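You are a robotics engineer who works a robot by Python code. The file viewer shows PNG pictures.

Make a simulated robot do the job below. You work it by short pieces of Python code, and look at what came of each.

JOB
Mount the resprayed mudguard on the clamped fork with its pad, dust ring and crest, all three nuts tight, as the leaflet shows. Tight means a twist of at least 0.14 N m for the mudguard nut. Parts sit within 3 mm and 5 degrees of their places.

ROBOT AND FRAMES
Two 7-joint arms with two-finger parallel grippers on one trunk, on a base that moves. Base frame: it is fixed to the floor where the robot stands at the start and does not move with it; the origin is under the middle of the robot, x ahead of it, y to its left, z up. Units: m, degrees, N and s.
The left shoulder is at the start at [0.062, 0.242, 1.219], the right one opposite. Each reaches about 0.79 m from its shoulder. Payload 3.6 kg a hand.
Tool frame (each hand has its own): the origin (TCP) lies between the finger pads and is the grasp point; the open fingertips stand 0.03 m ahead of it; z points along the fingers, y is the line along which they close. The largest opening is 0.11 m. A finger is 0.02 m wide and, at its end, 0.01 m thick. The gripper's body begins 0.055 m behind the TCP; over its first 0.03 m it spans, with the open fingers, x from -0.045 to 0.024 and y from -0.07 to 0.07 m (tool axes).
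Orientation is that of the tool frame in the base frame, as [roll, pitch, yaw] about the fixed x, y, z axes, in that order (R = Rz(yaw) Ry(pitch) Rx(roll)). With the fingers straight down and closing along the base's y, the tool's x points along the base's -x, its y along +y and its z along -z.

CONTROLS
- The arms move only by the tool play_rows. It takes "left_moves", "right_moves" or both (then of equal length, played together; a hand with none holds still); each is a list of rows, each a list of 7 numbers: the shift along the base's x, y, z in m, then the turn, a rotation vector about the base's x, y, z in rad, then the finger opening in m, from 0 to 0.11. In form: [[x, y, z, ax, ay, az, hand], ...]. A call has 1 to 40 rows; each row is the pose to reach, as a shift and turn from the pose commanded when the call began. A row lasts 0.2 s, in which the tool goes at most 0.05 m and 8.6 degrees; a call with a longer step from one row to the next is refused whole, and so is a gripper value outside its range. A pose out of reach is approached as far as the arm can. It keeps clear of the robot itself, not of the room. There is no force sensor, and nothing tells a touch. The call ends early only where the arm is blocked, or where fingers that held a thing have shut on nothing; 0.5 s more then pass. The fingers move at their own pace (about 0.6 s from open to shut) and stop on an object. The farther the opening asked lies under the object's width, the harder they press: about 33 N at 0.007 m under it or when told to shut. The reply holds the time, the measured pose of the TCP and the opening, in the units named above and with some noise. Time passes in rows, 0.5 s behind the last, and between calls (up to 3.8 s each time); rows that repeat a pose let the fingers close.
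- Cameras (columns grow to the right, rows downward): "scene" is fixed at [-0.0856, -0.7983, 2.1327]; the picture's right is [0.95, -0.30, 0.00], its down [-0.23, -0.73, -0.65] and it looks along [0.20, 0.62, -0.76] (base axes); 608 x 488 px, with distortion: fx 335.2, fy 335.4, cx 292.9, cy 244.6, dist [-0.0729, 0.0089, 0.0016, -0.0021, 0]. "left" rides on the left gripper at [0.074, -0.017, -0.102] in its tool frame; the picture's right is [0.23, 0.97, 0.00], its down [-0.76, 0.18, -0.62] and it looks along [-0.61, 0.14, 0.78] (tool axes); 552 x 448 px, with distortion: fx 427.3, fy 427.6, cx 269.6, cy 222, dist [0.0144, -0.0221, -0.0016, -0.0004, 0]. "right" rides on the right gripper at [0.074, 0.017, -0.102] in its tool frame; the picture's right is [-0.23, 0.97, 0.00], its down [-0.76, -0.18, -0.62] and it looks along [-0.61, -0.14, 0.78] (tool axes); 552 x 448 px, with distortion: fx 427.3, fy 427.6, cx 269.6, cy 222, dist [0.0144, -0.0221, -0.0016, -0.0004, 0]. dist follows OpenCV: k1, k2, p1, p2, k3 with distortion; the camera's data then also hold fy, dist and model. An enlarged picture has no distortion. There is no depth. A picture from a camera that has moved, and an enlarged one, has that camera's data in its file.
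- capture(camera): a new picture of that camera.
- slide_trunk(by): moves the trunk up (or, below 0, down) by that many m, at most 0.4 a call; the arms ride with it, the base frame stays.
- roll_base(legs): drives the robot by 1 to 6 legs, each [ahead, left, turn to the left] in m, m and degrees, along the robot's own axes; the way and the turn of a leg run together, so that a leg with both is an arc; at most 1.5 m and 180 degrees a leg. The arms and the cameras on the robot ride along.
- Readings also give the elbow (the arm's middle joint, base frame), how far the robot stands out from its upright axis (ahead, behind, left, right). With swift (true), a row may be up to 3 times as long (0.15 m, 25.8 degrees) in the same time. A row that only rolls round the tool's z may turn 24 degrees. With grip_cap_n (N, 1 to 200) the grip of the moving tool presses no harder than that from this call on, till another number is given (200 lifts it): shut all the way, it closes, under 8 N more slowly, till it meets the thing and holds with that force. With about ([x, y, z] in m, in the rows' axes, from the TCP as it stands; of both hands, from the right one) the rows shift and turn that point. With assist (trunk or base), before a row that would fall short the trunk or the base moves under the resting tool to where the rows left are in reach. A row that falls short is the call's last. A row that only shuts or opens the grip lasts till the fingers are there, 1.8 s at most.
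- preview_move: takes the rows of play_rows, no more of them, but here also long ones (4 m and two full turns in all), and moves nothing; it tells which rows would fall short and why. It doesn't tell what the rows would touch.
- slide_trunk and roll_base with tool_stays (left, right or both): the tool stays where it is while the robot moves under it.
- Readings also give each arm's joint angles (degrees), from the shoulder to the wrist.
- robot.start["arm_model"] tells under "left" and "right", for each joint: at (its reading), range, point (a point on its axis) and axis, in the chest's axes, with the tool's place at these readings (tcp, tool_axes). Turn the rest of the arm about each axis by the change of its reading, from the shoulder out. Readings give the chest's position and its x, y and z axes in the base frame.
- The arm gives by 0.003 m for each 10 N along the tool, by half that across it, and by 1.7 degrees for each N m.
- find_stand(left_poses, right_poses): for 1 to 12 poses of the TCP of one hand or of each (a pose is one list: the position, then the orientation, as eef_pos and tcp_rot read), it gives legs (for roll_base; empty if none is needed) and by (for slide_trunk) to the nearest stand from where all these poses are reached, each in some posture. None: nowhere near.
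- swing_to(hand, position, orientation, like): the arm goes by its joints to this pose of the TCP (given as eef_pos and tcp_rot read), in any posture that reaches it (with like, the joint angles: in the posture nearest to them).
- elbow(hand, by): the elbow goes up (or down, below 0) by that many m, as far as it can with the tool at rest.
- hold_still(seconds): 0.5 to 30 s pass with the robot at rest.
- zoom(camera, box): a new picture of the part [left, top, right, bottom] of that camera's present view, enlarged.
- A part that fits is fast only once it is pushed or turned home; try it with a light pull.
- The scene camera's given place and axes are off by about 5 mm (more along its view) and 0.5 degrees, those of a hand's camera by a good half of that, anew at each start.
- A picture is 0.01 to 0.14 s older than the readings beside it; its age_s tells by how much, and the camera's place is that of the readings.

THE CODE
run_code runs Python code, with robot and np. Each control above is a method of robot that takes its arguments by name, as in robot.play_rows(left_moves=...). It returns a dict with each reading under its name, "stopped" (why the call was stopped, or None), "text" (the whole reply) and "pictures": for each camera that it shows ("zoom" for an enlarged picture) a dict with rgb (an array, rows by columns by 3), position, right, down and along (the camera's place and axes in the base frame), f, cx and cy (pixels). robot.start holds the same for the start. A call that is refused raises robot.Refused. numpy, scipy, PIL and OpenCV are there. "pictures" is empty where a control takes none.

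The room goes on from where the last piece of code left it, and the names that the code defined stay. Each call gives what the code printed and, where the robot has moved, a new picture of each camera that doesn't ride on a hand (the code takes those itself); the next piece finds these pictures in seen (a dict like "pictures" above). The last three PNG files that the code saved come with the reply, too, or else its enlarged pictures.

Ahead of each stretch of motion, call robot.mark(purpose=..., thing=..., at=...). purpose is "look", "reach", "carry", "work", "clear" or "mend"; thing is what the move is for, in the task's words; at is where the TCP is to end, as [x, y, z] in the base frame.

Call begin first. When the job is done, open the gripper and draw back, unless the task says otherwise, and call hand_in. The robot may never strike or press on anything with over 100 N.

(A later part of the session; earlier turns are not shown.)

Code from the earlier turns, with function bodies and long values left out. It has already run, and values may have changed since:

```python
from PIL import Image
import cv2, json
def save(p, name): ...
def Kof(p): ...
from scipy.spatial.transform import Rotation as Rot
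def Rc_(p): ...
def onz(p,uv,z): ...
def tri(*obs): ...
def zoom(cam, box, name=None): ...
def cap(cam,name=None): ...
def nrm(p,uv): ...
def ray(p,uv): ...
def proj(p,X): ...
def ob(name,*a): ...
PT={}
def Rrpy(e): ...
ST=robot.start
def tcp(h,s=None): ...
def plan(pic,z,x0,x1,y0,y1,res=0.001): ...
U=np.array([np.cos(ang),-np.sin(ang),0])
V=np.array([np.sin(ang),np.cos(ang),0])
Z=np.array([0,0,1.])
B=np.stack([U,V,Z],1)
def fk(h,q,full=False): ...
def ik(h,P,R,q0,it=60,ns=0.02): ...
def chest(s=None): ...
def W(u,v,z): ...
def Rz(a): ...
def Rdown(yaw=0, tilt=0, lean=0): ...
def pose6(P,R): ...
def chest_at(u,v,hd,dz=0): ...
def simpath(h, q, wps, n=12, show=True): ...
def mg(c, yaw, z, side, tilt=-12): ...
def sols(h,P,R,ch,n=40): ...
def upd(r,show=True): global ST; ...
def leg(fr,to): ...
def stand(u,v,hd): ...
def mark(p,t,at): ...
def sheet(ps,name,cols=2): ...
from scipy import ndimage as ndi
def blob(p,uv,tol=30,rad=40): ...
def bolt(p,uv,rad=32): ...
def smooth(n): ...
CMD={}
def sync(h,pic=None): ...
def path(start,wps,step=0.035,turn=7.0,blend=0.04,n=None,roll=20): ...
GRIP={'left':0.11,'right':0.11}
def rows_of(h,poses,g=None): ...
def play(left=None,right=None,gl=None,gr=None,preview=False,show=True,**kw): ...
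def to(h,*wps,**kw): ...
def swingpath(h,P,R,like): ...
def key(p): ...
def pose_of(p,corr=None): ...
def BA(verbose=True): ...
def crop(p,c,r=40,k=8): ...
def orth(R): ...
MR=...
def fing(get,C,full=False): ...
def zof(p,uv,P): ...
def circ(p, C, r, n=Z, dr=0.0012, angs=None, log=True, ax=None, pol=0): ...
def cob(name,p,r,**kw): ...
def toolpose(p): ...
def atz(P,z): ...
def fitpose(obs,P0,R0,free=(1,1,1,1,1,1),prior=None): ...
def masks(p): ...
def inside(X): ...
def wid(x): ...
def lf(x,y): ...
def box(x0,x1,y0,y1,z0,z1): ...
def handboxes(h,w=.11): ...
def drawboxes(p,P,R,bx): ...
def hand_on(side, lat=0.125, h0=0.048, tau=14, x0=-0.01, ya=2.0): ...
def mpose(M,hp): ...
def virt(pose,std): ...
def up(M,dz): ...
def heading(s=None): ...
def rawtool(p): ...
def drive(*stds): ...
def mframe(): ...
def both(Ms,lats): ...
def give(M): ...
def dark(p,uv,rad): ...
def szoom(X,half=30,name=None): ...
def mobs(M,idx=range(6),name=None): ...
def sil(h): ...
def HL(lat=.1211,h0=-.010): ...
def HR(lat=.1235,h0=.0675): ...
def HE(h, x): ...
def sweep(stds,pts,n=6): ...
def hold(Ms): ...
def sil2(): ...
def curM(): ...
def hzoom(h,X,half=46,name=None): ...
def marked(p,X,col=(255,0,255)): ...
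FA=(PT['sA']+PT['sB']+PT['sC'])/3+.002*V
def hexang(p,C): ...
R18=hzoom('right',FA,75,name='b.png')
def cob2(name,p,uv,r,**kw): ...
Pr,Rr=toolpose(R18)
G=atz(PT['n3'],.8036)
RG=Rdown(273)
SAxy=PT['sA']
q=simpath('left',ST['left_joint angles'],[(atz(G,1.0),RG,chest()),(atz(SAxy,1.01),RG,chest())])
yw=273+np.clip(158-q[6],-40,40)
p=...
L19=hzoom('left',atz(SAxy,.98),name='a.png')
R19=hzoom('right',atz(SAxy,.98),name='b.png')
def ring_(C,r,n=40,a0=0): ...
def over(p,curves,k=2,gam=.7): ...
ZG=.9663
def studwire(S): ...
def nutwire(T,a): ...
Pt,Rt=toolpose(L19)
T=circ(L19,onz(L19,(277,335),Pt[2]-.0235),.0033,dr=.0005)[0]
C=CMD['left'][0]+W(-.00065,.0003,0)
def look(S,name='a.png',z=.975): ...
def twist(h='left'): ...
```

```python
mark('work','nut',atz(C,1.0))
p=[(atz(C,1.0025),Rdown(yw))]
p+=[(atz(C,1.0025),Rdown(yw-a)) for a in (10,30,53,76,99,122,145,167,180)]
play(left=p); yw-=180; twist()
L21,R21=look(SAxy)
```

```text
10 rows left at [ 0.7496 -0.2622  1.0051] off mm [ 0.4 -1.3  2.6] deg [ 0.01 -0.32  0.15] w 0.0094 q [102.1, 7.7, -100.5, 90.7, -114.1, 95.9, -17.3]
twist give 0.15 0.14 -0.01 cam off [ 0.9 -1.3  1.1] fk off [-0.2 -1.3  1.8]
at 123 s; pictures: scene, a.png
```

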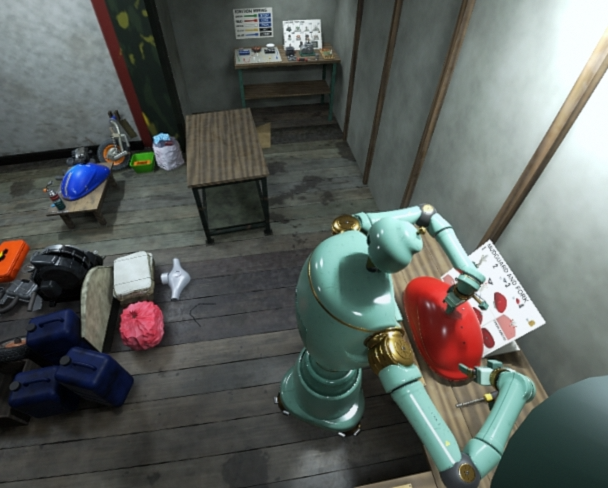

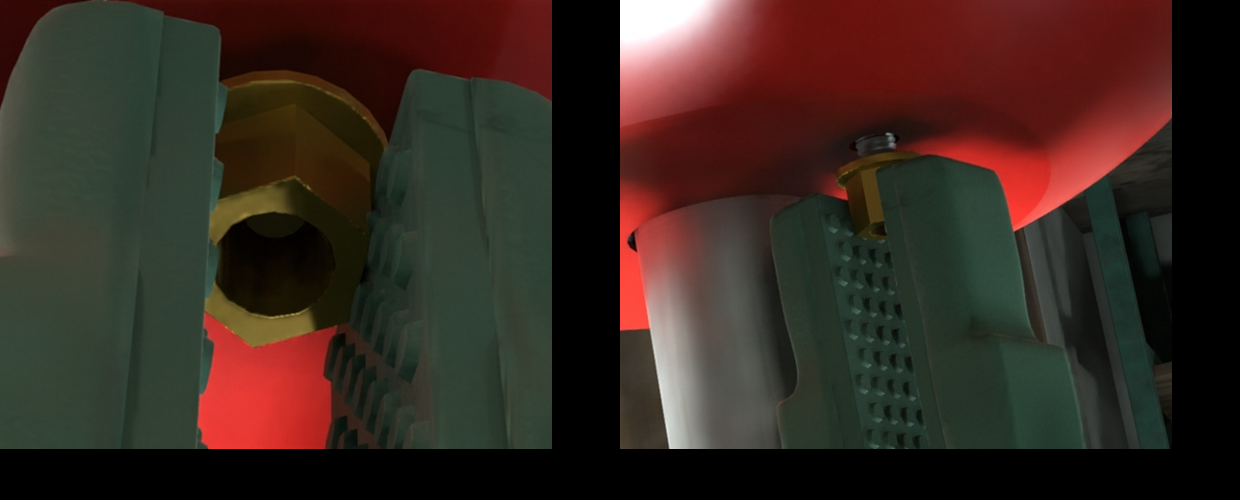

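```python
u_,v_=proj(cap('right'),atz(SAxy,.972))[0]; BOXA=[u_-46,v_-37.35,u_+46,v_+37.35]
def side(box): return zoom('right',box)
def mid(p,k=4,r=(75,60)): return cv2.resize(np.clip((p['rgb'][224-r[1]:224+r[1],276-r[0]:276+r[0]]/255.)**.65*255,0,255).astype(np.uint8),None,fx=k,fy=k,interpolation=cv2.INTER_CUBIC)
SV=[side(BOXA)]
PITCH=.001
def rolls(total,mx=23.5):
    a=abs(total); n=max(1,int(np.ceil(a/mx+1))) if a>mx else 1
    w=np.ones(n); 
    if n>2: w[0]=w[-1]=.5
    return np.sign(total)*np.cumsum(w)/w.sum()*a
def stroke(C,z,y0,turn,sink=True,mx=23.5): return [(atz(C,z-(PITCH*a/360 if sink else 0)),Rdown(y0-a)) for a in rolls(turn,mx)]
def rewind(C,z0,z1,y0,y1):
    out=atz(C-FA,0); out*=.0025/np.linalg.norm(out)
    p=[(atz(C,z0),Rdown(y0)),(atz(C,z0+.006),Rdown(y0+1)),(atz(C+out,z0+.010),Rdown(y0+9))]
    n=int(np.ceil((y1-y0-18)/23.8)); p+=[(atz(C+out,z0+.010),Rdown(y0+9+(y1-y0-18)*(i+1)/n)) for i in range(n)]
    p+=[(atz(C,z1+.008),Rdown(y1-1)),(atz(C,z1),Rdown(y1)),(atz(C,z1),Rdown(y1))]
    return p,[.0145]*(len(p)-1)+[0.]
SINK=True
try: play(left=stroke(C,1.0025,yw,yw))
except robot.Refused as e:
    print(e); SINK=False; play(left=stroke(C,1.0025,yw,yw,False))
yw=0; twist(); SV.append(side(BOXA))
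C0=CMD['left'][0]; C=W(.7493,-.2612,0); z=1.0028
p,g=rewind(C,1.003,z,0,300); p[0]=CMD['left']
play(left=p,gl=g); twist(); SV.append(side(BOXA))
play(left=stroke(C,z,300,300,SINK)); twist(); SV.append(side(BOXA))
sheet([mid(p) for p in SV],'b.png'); look(SAxy,'c.png');
```

```text
6 rows left at [ 0.7488 -0.2624  1.0043] off mm [-0.3 -1.5  2.1] deg [-0.2  -0.    0.01] w 0.0094 q [108.7, 6.3, -108.6, 90.9, -102.9, 86.3, -124.8]
twist give 0.01 0.09 0.1 cam off [ 1.4 -0.2  1.3] fk off [-1.   0.2  1.7]
18 rows left at [ 0.7495 -0.2608  1.0034] off mm [0.2 0.4 0.6] deg [-0.06  0.31  0.31] w 0.0094 q [85.2, 8.0, -80.1, 90.6, -143.0, 121.4, 158.9]
twist give 0.31 0.35 0.39 cam off [ 0.9 -0.2 -0.7] fk off [-1.4  0.2  1.1]
14 rows left at [ 0.7495 -0.2612  1.002 ] off mm [0.2 0.  0. ] deg [-0.6   0.1  -0.19] w 0.0094 q [108.3, 6.4, -108.5, 90.9, -103.1, 86.1, -125.0]
twist give -0.19 -0.06 -0.17 cam off [ 0.4 -0.1  0.4] fk off [-0.6  0.5  0.9]
at 132 s; pictures: scene, b.png, c.png
```

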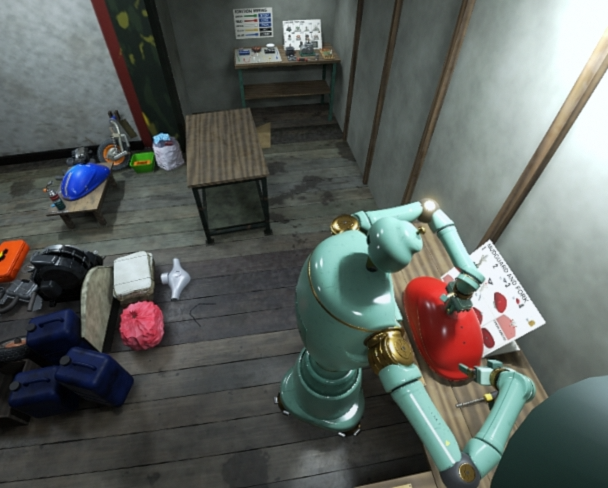

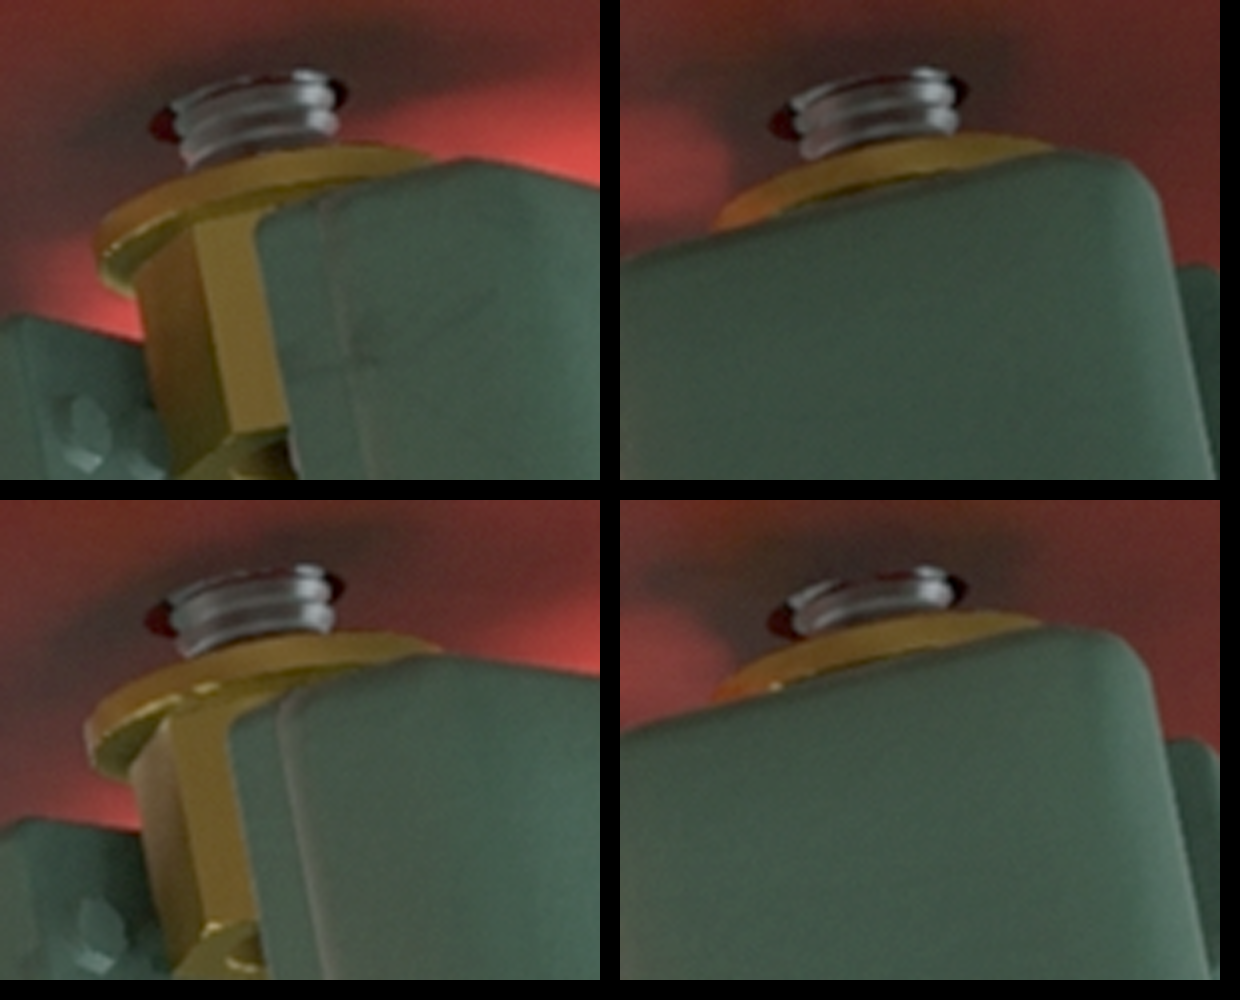

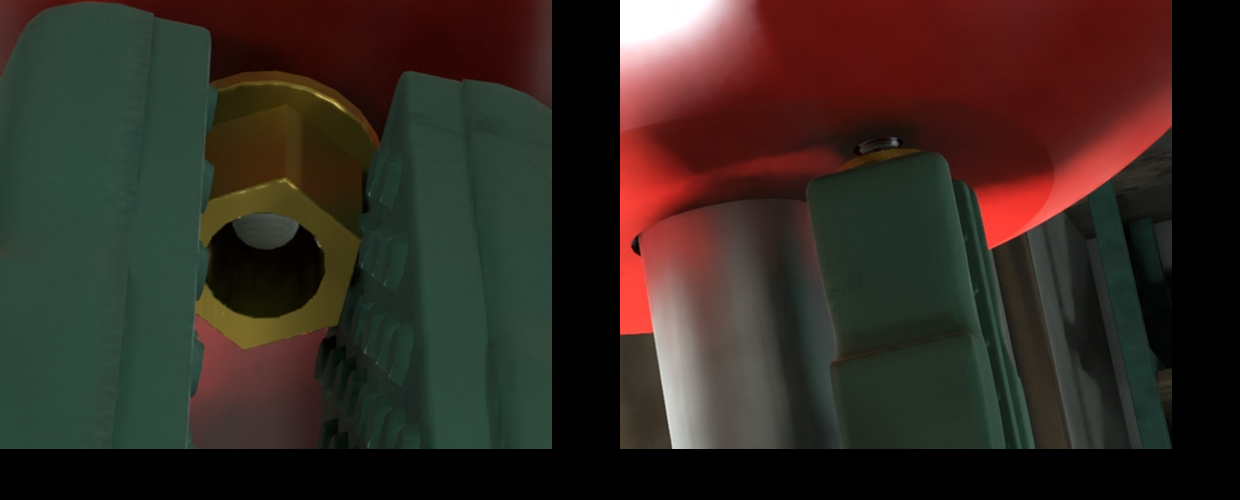

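```python
def depth(show=None):
    # how far the stud's end lies under the nut's top, from the left camera
    p0=cap('left'); Pt,Rt=toolpose(p0); X=Pt+Rt@[0,0,.0232]; p=hzoom('left',X)
    im=np.log(cv2.GaussianBlur(p['rgb'].astype(np.float32),(0,0),1.0)+10)
    def samp(P): 
        uv=proj(p,P); return np.stack([ndi.map_coordinates(im[...,k],uv.T[::-1],order=1) for k in range(3)],-1)
    best=max((np.minimum((samp(ring_(X+Rt@[a,b,0],.00355))-samp(ring_(X+Rt@[a,b,0],.00305)))[:,1],.5).mean(),a,b) for a in np.arange(-.002,.0021,.0002) for b in np.arange(-.001,.0011,.0002))
    T,r_,e=circ(p,X+Rt@[best[1],best[2],0],.0033,dr=.0004)
    o,_=pose_of(p); aw=atz(T-o,0); a0=np.arctan2(aw@V,aw@U); th=a0+np.radians(np.arange(-50,51,5)); D=np.cos(th)[:,None]*U+np.sin(th)[:,None]*V
    ds=np.arange(.0008,.0075,.00004); sc=[np.linalg.norm(samp(T-d*Z+D*.00172)-samp(T-d*Z+D*.00188),axis=1).mean() for d in ds]; d=ds[np.argmax(sc)]
    print('depth mm',round(d*1000,2),'score',round(max(sc),2),'nut in tool',((T-Pt)@Rt*1000).round(2),'bore',round(r_*2000,2))
    return d,over(p,[(ring_(T,.0033),(0,255,255)),(ring_(T-d*Z,.0018),(0,255,0))],k=1),p,T
DV=[depth()[1]]; SV=[]
def cycle(C,z,y0,y1,turn):
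    zc=CMD['left'][0][2]; p,g=rewind(C,zc,z,y0,y1); p[0]=CMD['left']; s=stroke(C,z,y1,turn)
    play(left=p+s,gl=g+[0.]*len(s)); twist()
for i in range(3):
    cycle(C,CMD['left'][0][2],0,300,300); d,g_,_,_=depth(); DV.append(g_); SV.append(side(BOXA))
    if ST['left_width']>.0098 or d<.0027: break
sheet(DV,'b.png'); sheet([mid(p) for p in SV],'c.png',3)
```

```text
depth mm 4.8 score 1.63 nut in tool [-0.54 -0.24 23.2 ] bore 6.77
32 rows left at [ 0.7479 -0.2609  1.0024] off mm [-1.4  0.3  1.3] deg [-0.4   0.2  -0.09] w 0.0094 q [109.2, 6.1, -109.3, 91.0, -102.0, 85.3, -124.7]
twist give -0.09 -0.04 -0.17 cam off [ 0.2 -0.4  0.5] fk off [-0.6 -0.1  1.8]
depth mm 3.96 score 2.16 nut in tool [-0.77 -0.21 23.2 ] bore 6.79
32 rows left at [ 0.7478 -0.2609  1.0019] off mm [-1.5  0.3  1.6] deg [-0.4   0.3  -0.09] w 0.0094 q [109.9, 5.8, -110.3, 90.9, -100.6, 84.2, -124.6]
twist give -0.09 -0.1 -0.16 cam off [ 0.1 -0.4  0.8] fk off [-1.  -0.1  1.5]
depth mm 3.04 score 2.32 nut in tool [-0.71 -0.27 23.2 ] bore 6.77
32 rows left at [ 0.749  -0.2609  0.9993] off mm [-0.3  0.3 -0.2] deg [-0.4   0.   -0.09] w 0.0094 q [109.9, 5.7, -110.6, 91.0, -100.8, 83.8, -124.2]
twist give -0.09 -0.13 -0.14 cam off [ 0.8  0.9 -0.7] fk off [-0.4  0.   0.9]
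depth mm 2.28 score 2.39 nut in tool [-0.92 -0.13 23.2 ] bore 6.76
at 155 s; pictures: scene, b.png, c.png
```

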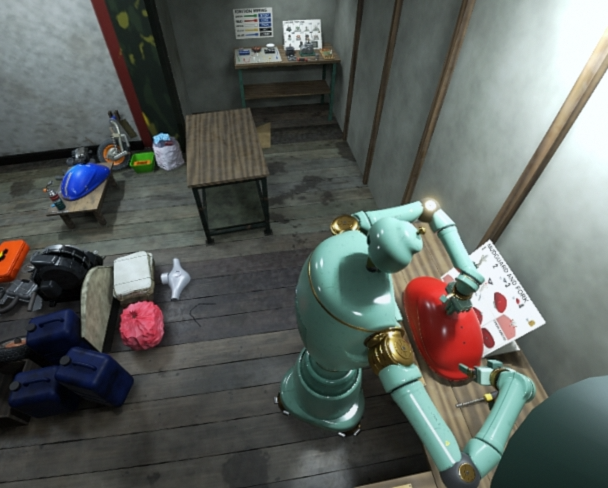

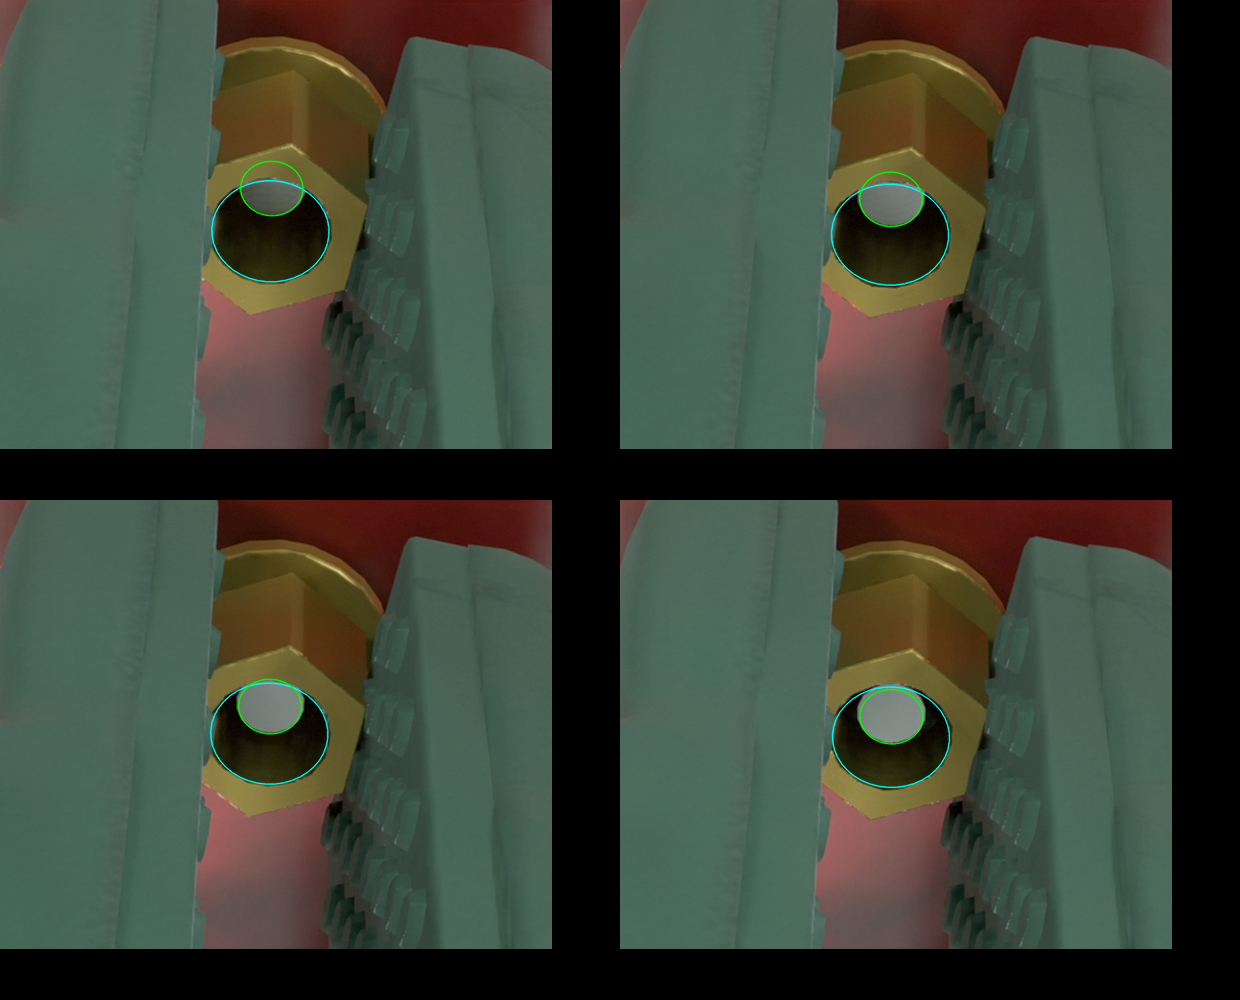

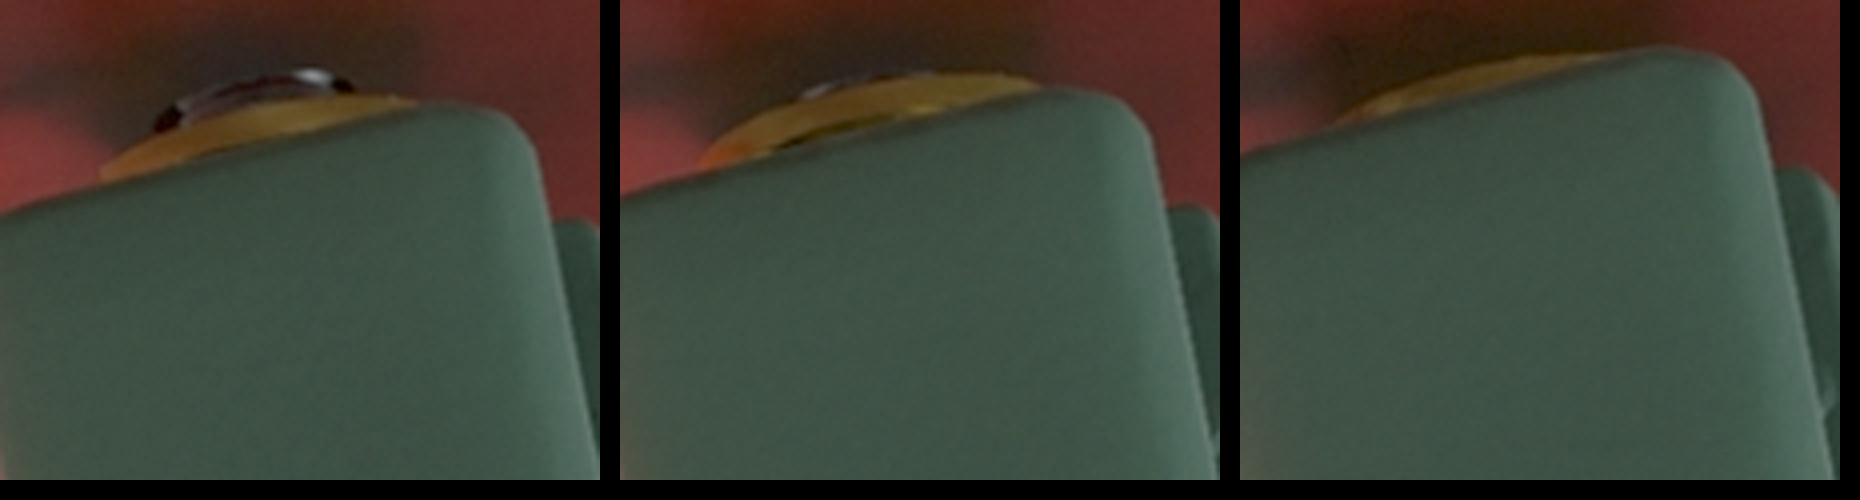

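```python
def hexrel(p,T):
    im=np.log(cv2.GaussianBlur(p['rgb'].astype(np.float32),(0,0),0.8)+10); Pt,Rt=toolpose(p); y=np.degrees(np.arctan2(Rt[:,1]@V,Rt[:,1]@U)); best=[]
    for a in np.arange(-30,30,.5):
        pts=[];pto=[]
        for k in range(6):
            n=Rz(y+a+60*k)@U; t=np.cross(Z,n)
            for s in np.linspace(-.0025,.0025,9):
                X=T+n*.005+t*s
                if (X-T)@Rt[:,1]>-.003: pts.append(X-n*.00015); pto.append(X+n*.00015)
        f=lambda P:np.stack([ndi.map_coordinates(im[...,k],proj(p,np.array(P)).T[::-1],order=1) for k in range(3)],-1)
        best.append((np.linalg.norm(f(pts)-f(pto),axis=1).mean(),a))
    return max(best)[1]
def state():
    d,g_,p,T=depth(); a=hexrel(p,T); print('nut lags by',a,'width',ST['left_width']); return d,a,g_
state()
z=CMD['left'][0][2]+.0003
cycle(C,z,0,300,90); yw=210; d,a,g_=state(); DV=[g_]
while a<3 and ST['left_width']<.0097 and yw>40:
    play(left=[(CMD['left'][0],Rdown(yw-12)),(CMD['left'][0],Rdown(yw-24))]); yw-=24; twist(); d,a,g_=state(); DV.append(g_)
print(yw); sheet(DV[-3:]+[mid(side(BOXA))],'b.png')
```

```text
depth mm 2.32 score 2.38 nut in tool [-0.92 -0.13 23.2 ] bore 6.76
nut lags by 0.5 width 0.0094
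23 rows left at [ 0.7518 -0.2614  1.0002] off mm [ 2.5 -0.2  0.7] deg [-0.06  0.31 -0.09] w 0.0094 q [98.3, 8.2, -96.8, 90.2, -119.2, 100.4, 80.2]
twist give -0.09 0.08 -0.04 cam off [1.5 0.  0.4] fk off [1.1 0.7 0.4]
depth mm 3.84 score 0.01 nut in tool [-0.62 -0.6  23.2 ] bore 5.74
nut lags by 15.0 width 0.0094
210
at 162 s; pictures: scene, b.png
```

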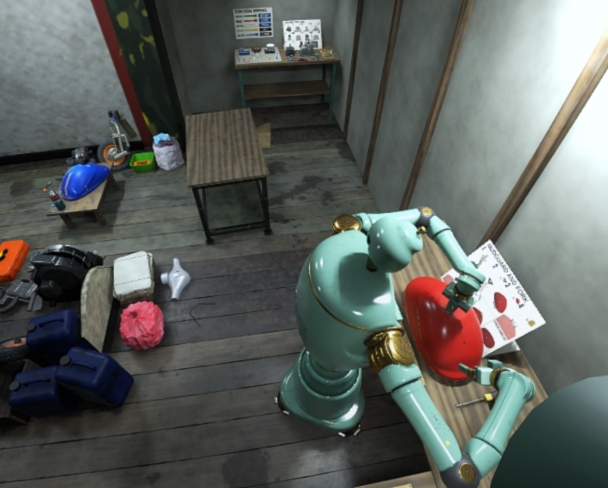

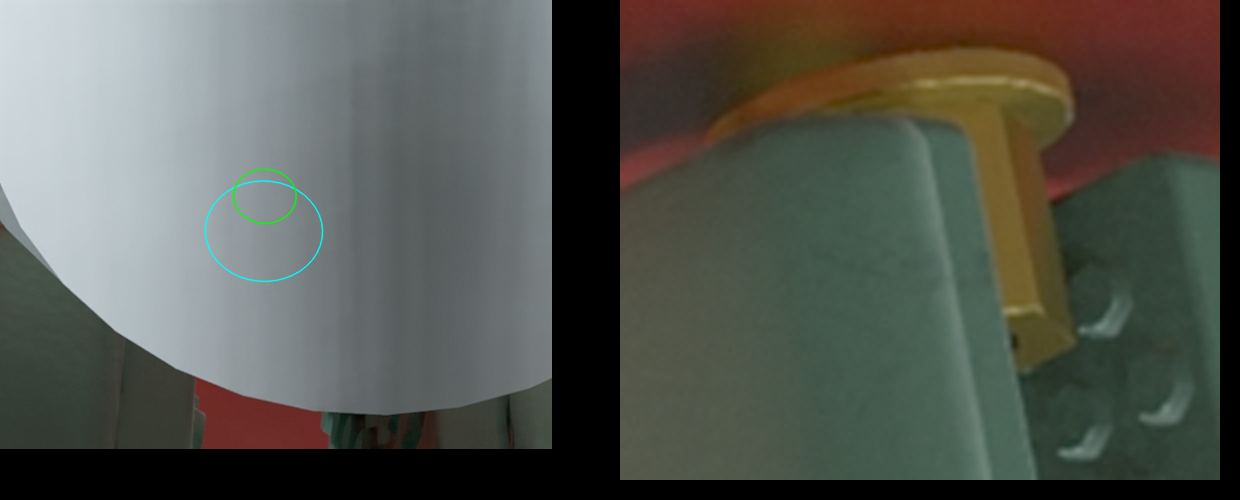

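```python
def tw(h='left'):
    p=cap(h); f=lambda R:np.degrees(Rot.from_matrix(R@CMD[h][1].T).as_rotvec())[2]; c,Rch=chest(); pf,rf=fk(h,ST[h+'_joint angles'])
    return float(np.mean([f(tcp(h)[1]),f(Rc_(p)@MR[h].T),f(orth(Rch@rf))]))
while yw>30:
    play(left=[(CMD['left'][0],Rdown(yw-10)),(CMD['left'][0],Rdown(yw-20))],show=False); yw-=20; t=tw(); print(yw,'twist',round(t,2),'width',ST['left_width'])
    if t>.22 or ST['left_width']>.00955: break
d,a,g_=state(); sheet([g_,mid(side(BOXA))],'b.png')
```

```text
190 twist -0.23 width 0.0094
170 twist 0.02 width 0.0094
150 twist 0.24 width 0.0094
depth mm 1.92 score 1.41 nut in tool [-0.76 -0.19 23.2 ] bore 6.69
nut lags by 1.5 width 0.0094
at 164 s; pictures: scene, b.png
```

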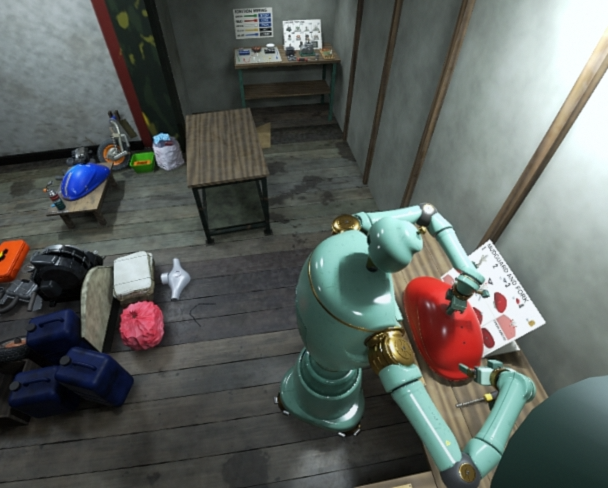

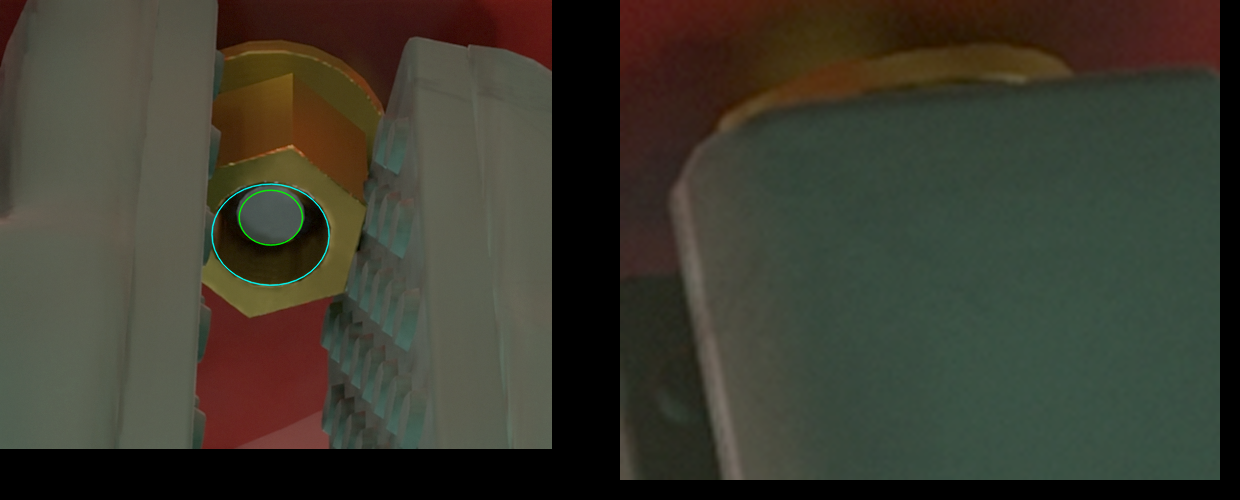

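```python
for i in range(8):
    play(left=[(CMD['left'][0],Rdown(yw-5)),(CMD['left'][0],Rdown(yw-10))],show=False); yw-=10; t=tw(); print(yw,'twist',round(t,2),'width',ST['left_width'])
    d,a,g_=state()
    if t>.55 or ST['left_width']>.00955 or a>4: break
sheet([g_,mid(side(BOXA))],'b.png')
```

```text
140 twist -0.12 width 0.0094
depth mm 1.92 score 1.48 nut in tool [-0.67 -0.18 23.2 ] bore 6.69
nut lags by 2.5 width 0.0094
130 twist -0.25 width 0.0094
depth mm 2.0 score 1.35 nut in tool [-0.59 -0.13 23.2 ] bore 6.63
nut lags by 4.5 width 0.0094
at 165 s; pictures: scene, b.png
```

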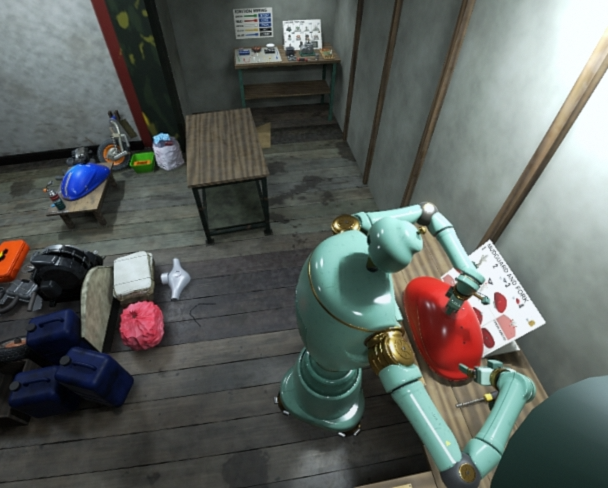

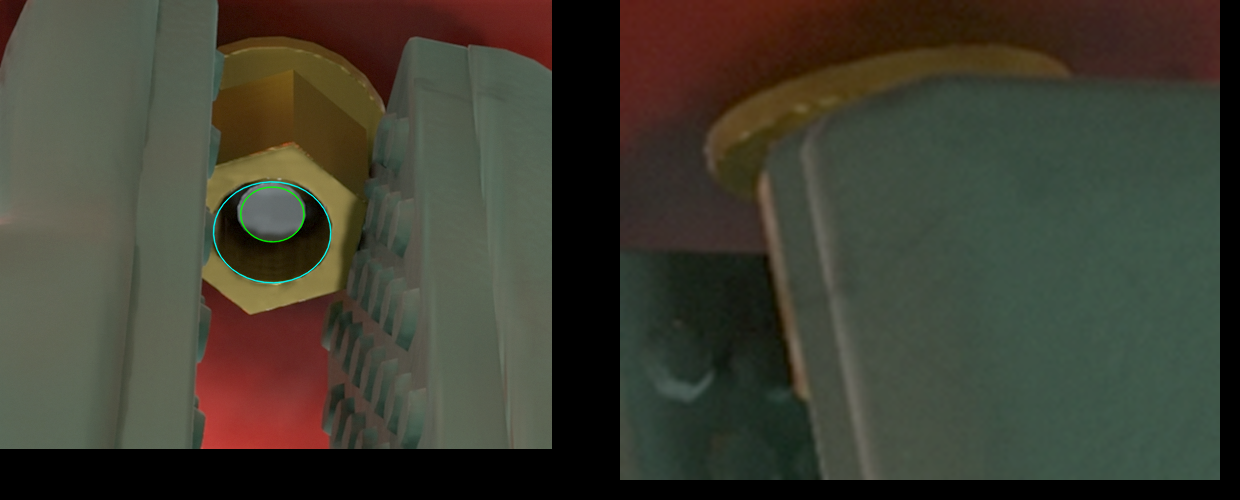

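```python
DV=[]
for i in range(8):
    play(left=[(CMD['left'][0],Rdown(yw-6)),(CMD['left'][0],Rdown(yw-12))],show=False); yw-=12; t=tw(); print(yw,'twist',round(t,2),'width',ST['left_width'])
    d,a,g_=state(); DV.append(g_)
    if t>.6 or ST['left_width']>.00955 or a>8: break
sheet(DV[-3:]+[mid(side(BOXA))],'b.png')
```

```text
118 twist -0.17 width 0.0094
depth mm 1.88 score 1.34 nut in tool [-0.48 -0.2  23.2 ] bore 6.68
nut lags by 1.0 width 0.0094
106 twist -0.14 width 0.0094
depth mm 1.76 score 1.35 nut in tool [-0.39 -0.2  23.2 ] bore 6.7
nut lags by 4.5 width 0.0094
94 twist -0.1 width 0.0094
depth mm 1.72 score 1.05 nut in tool [-0.33 -0.23 23.2 ] bore 6.69
nut lags by 1.0 width 0.0094
82 twist -0.15 width 0.0094
depth mm 1.68 score 1.03 nut in tool [-0.26 -0.23 23.2 ] bore 6.71
nut lags by 1.5 width 0.0094
70 twist -0.42 width 0.0094
depth mm 1.6 score 1.44 nut in tool [-0.24 -0.25 23.2 ] bore 6.7
nut lags by 0.5 width 0.0094
58 twist 0.19 width 0.0094
depth mm 1.56 score 1.47 nut in tool [-0.18 -0.27 23.2 ] bore 6.67
nut lags by -1.0 width 0.0094
46 twist -0.19 width 0.0094
depth mm 1.6 score 1.97 nut in tool [-0.19 -0.22 23.2 ] bore 6.66
nut lags by 2.0 width 0.0094
34 twist -0.09 width 0.0094
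depth mm 1.48 score 1.81 nut in tool [-0.09 -0.28 23.2 ] bore 6.68
nut lags by 0.5 width 0.0094
at 171 s; pictures: scene, b.png
```

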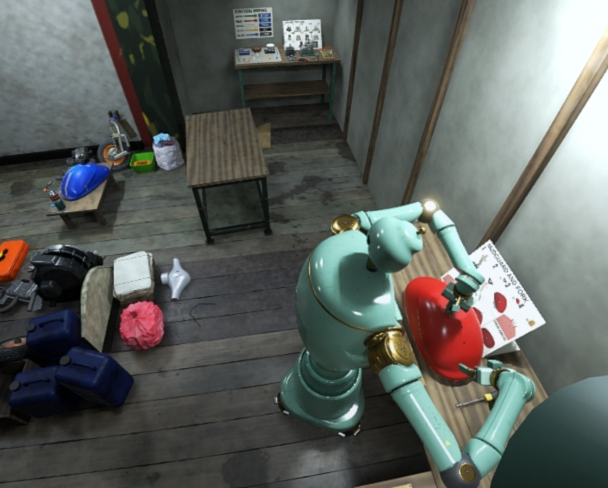

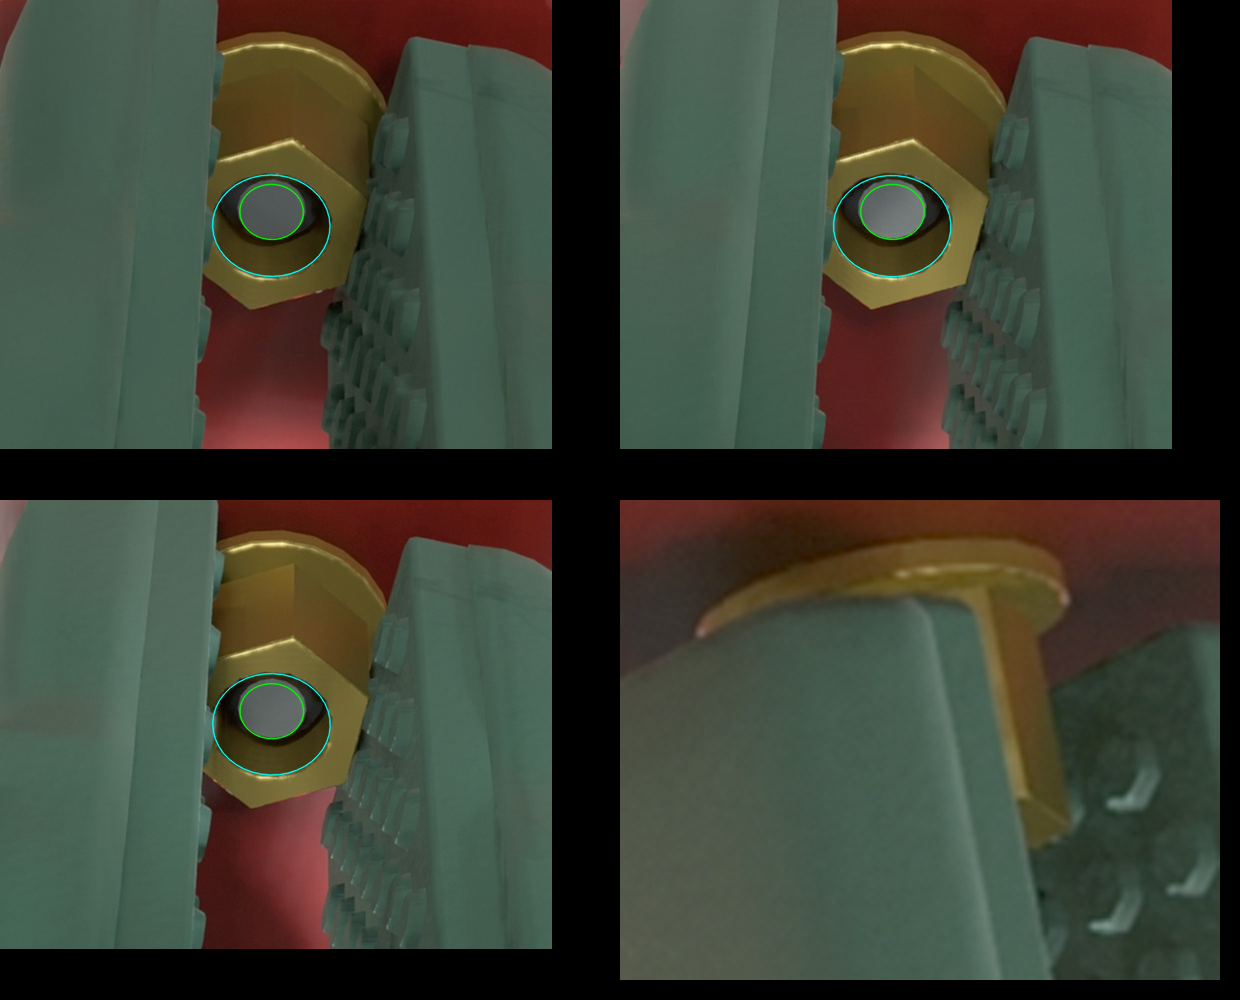

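```python
DV=[]
while yw>-29:
    P=CMD['left'][0]-.00005*Z; play(left=[(P,Rdown(yw-8)),(P,Rdown(yw-16))],show=False); yw-=16; t=tw(); print(yw,'twist',round(t,2),'width',ST['left_width'],ST['left_joint angles'][6])
    d,a,g_=state(); DV.append(g_)
    if t>.6 or ST['left_width']>.00955: break
sheet(DV[-3:]+[mid(side(BOXA))],'b.png')
```

```text
18 twist -0.17 width 0.0094 -106.3
depth mm 1.48 score 1.88 nut in tool [-0.1 -0.3 23.2] bore 6.69
nut lags by 0.5 width 0.0094
2 twist -0.04 width 0.0094 -122.6
depth mm 1.48 score 2.27 nut in tool [-0.05 -0.25 23.2 ] bore 6.71
nut lags by 0.5 width 0.0094
-14 twist 0.43 width 0.0094 -138.0
depth mm 1.44 score 2.45 nut in tool [ 0.1  -0.27 23.2 ] bore 6.71
nut lags by 3.5 width 0.0094
-30 twist 0.18 width 0.0101 -153.9
depth mm 1.36 score 2.31 nut in tool [ 0.4  -0.31 23.2 ] bore 6.67
nut lags by 18.0 width 0.0101
at 174 s; pictures: scene, b.png
```

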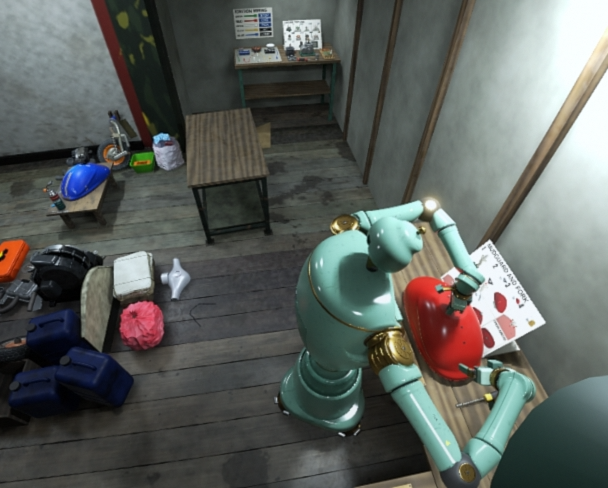

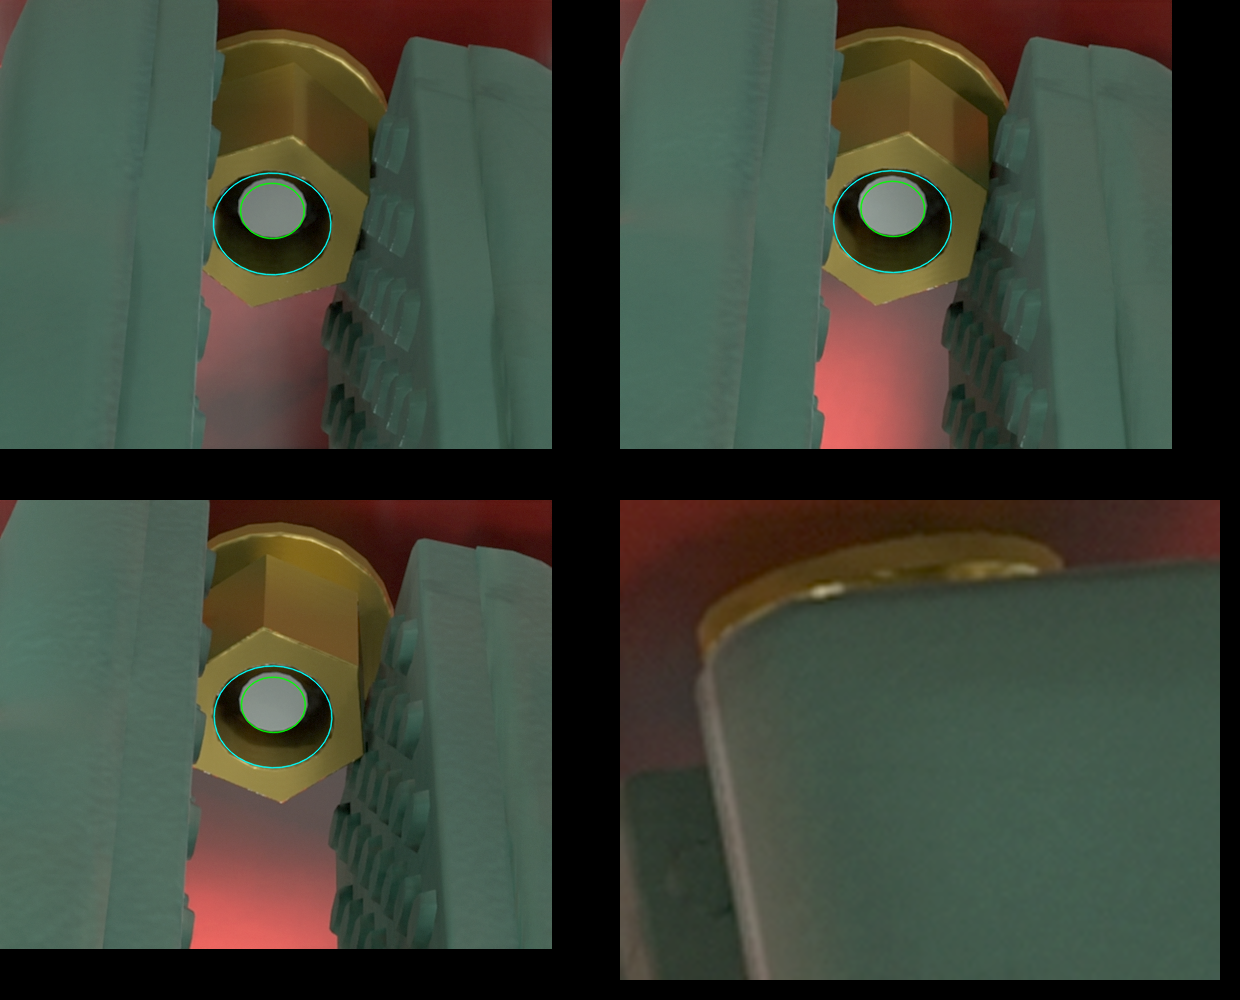

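```python
P=CMD['left'][0]
play(left=[(P,Rdown(yw)),(P,Rdown(yw-3)),(P,Rdown(yw-6))],gl=0.,grip_cap_n=200); yw-=6; print('twist',tw()); d,a,g_=state(); print('nut angle',yw+a)
sheet([g_,mid(side(BOXA))],'b.png')
```

```text
3 rows left at [ 0.7484 -0.2615  0.999 ] off mm [-0.9 -0.3 -0.3] deg [-0.46  0.21  0.41] w 0.0101 q [110.7, 5.4, -112.0, 90.8, -98.9, 82.1, -159.6]
twist 0.48920392059665724
depth mm 1.36 score 2.07 nut in tool [ 0.02 -0.28 23.2 ] bore 6.66
nut lags by 22.0 width 0.0101
nut angle -14.0
at 175 s; pictures: scene, b.png
```

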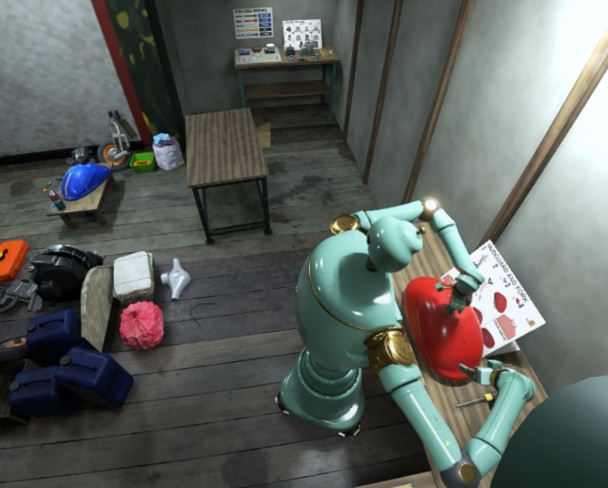

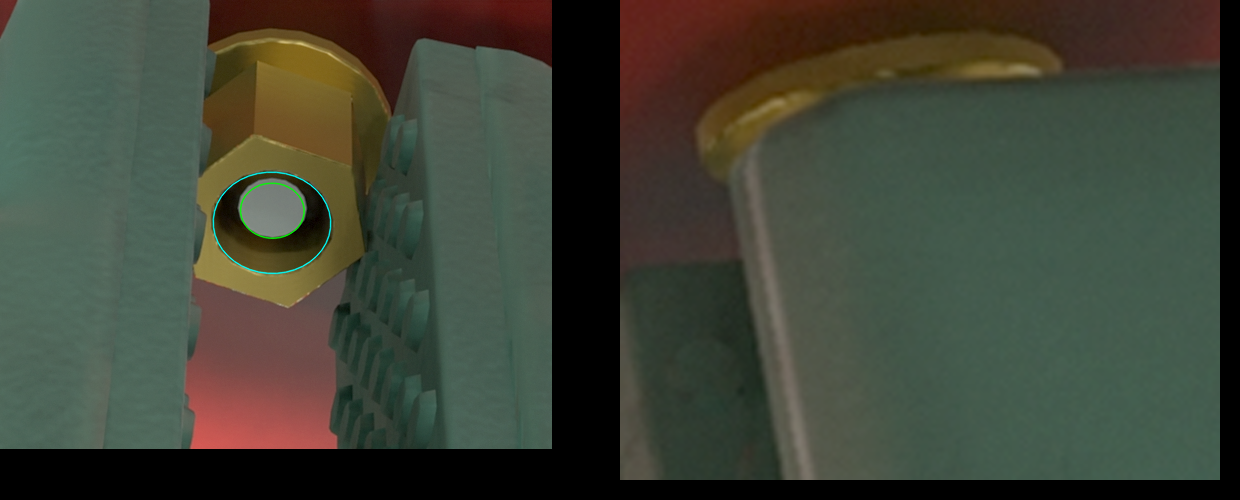

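```python
def fetch(n,yaw0,yaw1,lean):
    N=PT[n]; P=CMD['left'][0]; out=atz(P-FA,0); out*=.004/np.linalg.norm(out)
    p=[(P,Rdown(yaw0)),(P+.008*Z,Rdown(yaw0))]
    wp=[atz(P+out,1.03)]+([atz(P+out,1.075),atz(FA-.05*U,1.08)] if (P-FA)@U>.01 else [])+[atz(N-.006*U,1.03),atz(N-.008*U,.90),atz(N-.002*U,.828)]
    q=path(p[-1],[(w,Rdown(yaw0)) for w in wp],step=.024,blend=.04); k=len(q)
    kk=max(i for i in range(k) if q[i][0][2]>.93); ys=np.r_[yaw0+(yaw1-yaw0)*np.arange(1,kk+2)/(kk+1),[yaw1]*(k-kk-1)]
    while (yaw1-yaw0)/(kk+1)>23.8:
        q=path(p[-1],[(w,Rdown(yaw0)) for w in wp],step=.024,blend=.04,n=k+1); k=len(q); kk=max(i for i in range(k) if q[i][0][2]>.93); ys=np.r_[yaw0+(yaw1-yaw0)*np.arange(1,kk+2)/(kk+1),[yaw1]*(k-kk-1)]
    ls=np.interp(np.arange(k),[kk,kk+2],[0,lean]); p+=[(q[i][0],Rdown(ys[i],0,ls[i])) for i in range(k)]
    mark('reach','nut',atz(N,.8036)); g=[.0145]*5+[.018]*(len(p)-5)
    r=play(left=p,gl=g,preview=True); assert 'every row' in r['text']
    try: play(left=p,gl=g)
    except robot.Refused as e: print(e); play(left=p,gl=g,swift=True)
fetch('n2',yw,291,-1.5)
L22=cap('left','l.png'); L22a=hzoom('left',PT['n2'],name='b.png')
```

```text
22 left hand would fall short: row 10, 11, 12, 13, 14, 15 (row 10: joint 7 at its end (1 is at the shoulder); short by 0.01 m and 141.0 degrees; another posture of the arm reaches the last pose; with assist the robot looks for a place from which the rows are in reach)
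Traceback (most recent call last):
  File "code79", line 15, in <module>
    fetch('n2',yw,291,-1.5)
    ~~~~~^^^^^^^^^^^^^^^^^^
  File "code79", line 12, in fetch
    r=play(left=p,gl=g,preview=True); assert 'every row' in r['text']
                                             ^^^^^^^^^^^^^^^^^^^^^^^^
AssertionError
at 175 s; pictures: scene
```

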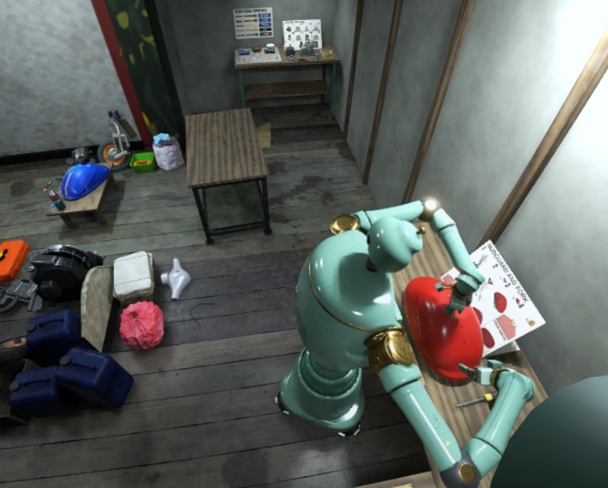

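```python
def rows_of(h,poses,g=None):
    P0,R0_=CMD[h]; g=GRIP[h] if g is None else g; g=np.broadcast_to(g,len(poses)); out=[]; last=np.zeros(3)
    for i,(P,R) in enumerate(poses):
        rv=Rot.from_matrix(R@R0_.T).as_rotvec(); a=np.linalg.norm(rv)
        if a>1e-6: rv=min([rv,rv*(1-2*np.pi/a),rv*(1+2*np.pi/a)],key=lambda v:np.linalg.norm(v-last))
        last=rv; out.append([float(x) for x in np.r_[P-P0,rv,g[i]]])
    return out
fetch('n2',yw,291,-1.5)
L22=cap('left','l.png'); L22a=hzoom('left',PT['n2'],name='b.png')
```

```text
22 every row is in reach
row 3 steps farther than a row can; nothing moved
22 rows left at [ 0.5946 -0.1523  0.829 ] off mm [0.4 1.1 1. ] deg [-0.11  0.28  0.31] w 0.018 q [61.5, 30.4, -96.5, 123.4, -163.9, 106.6, 172.6]
at 180 s; pictures: scene, l.png, b.png
```

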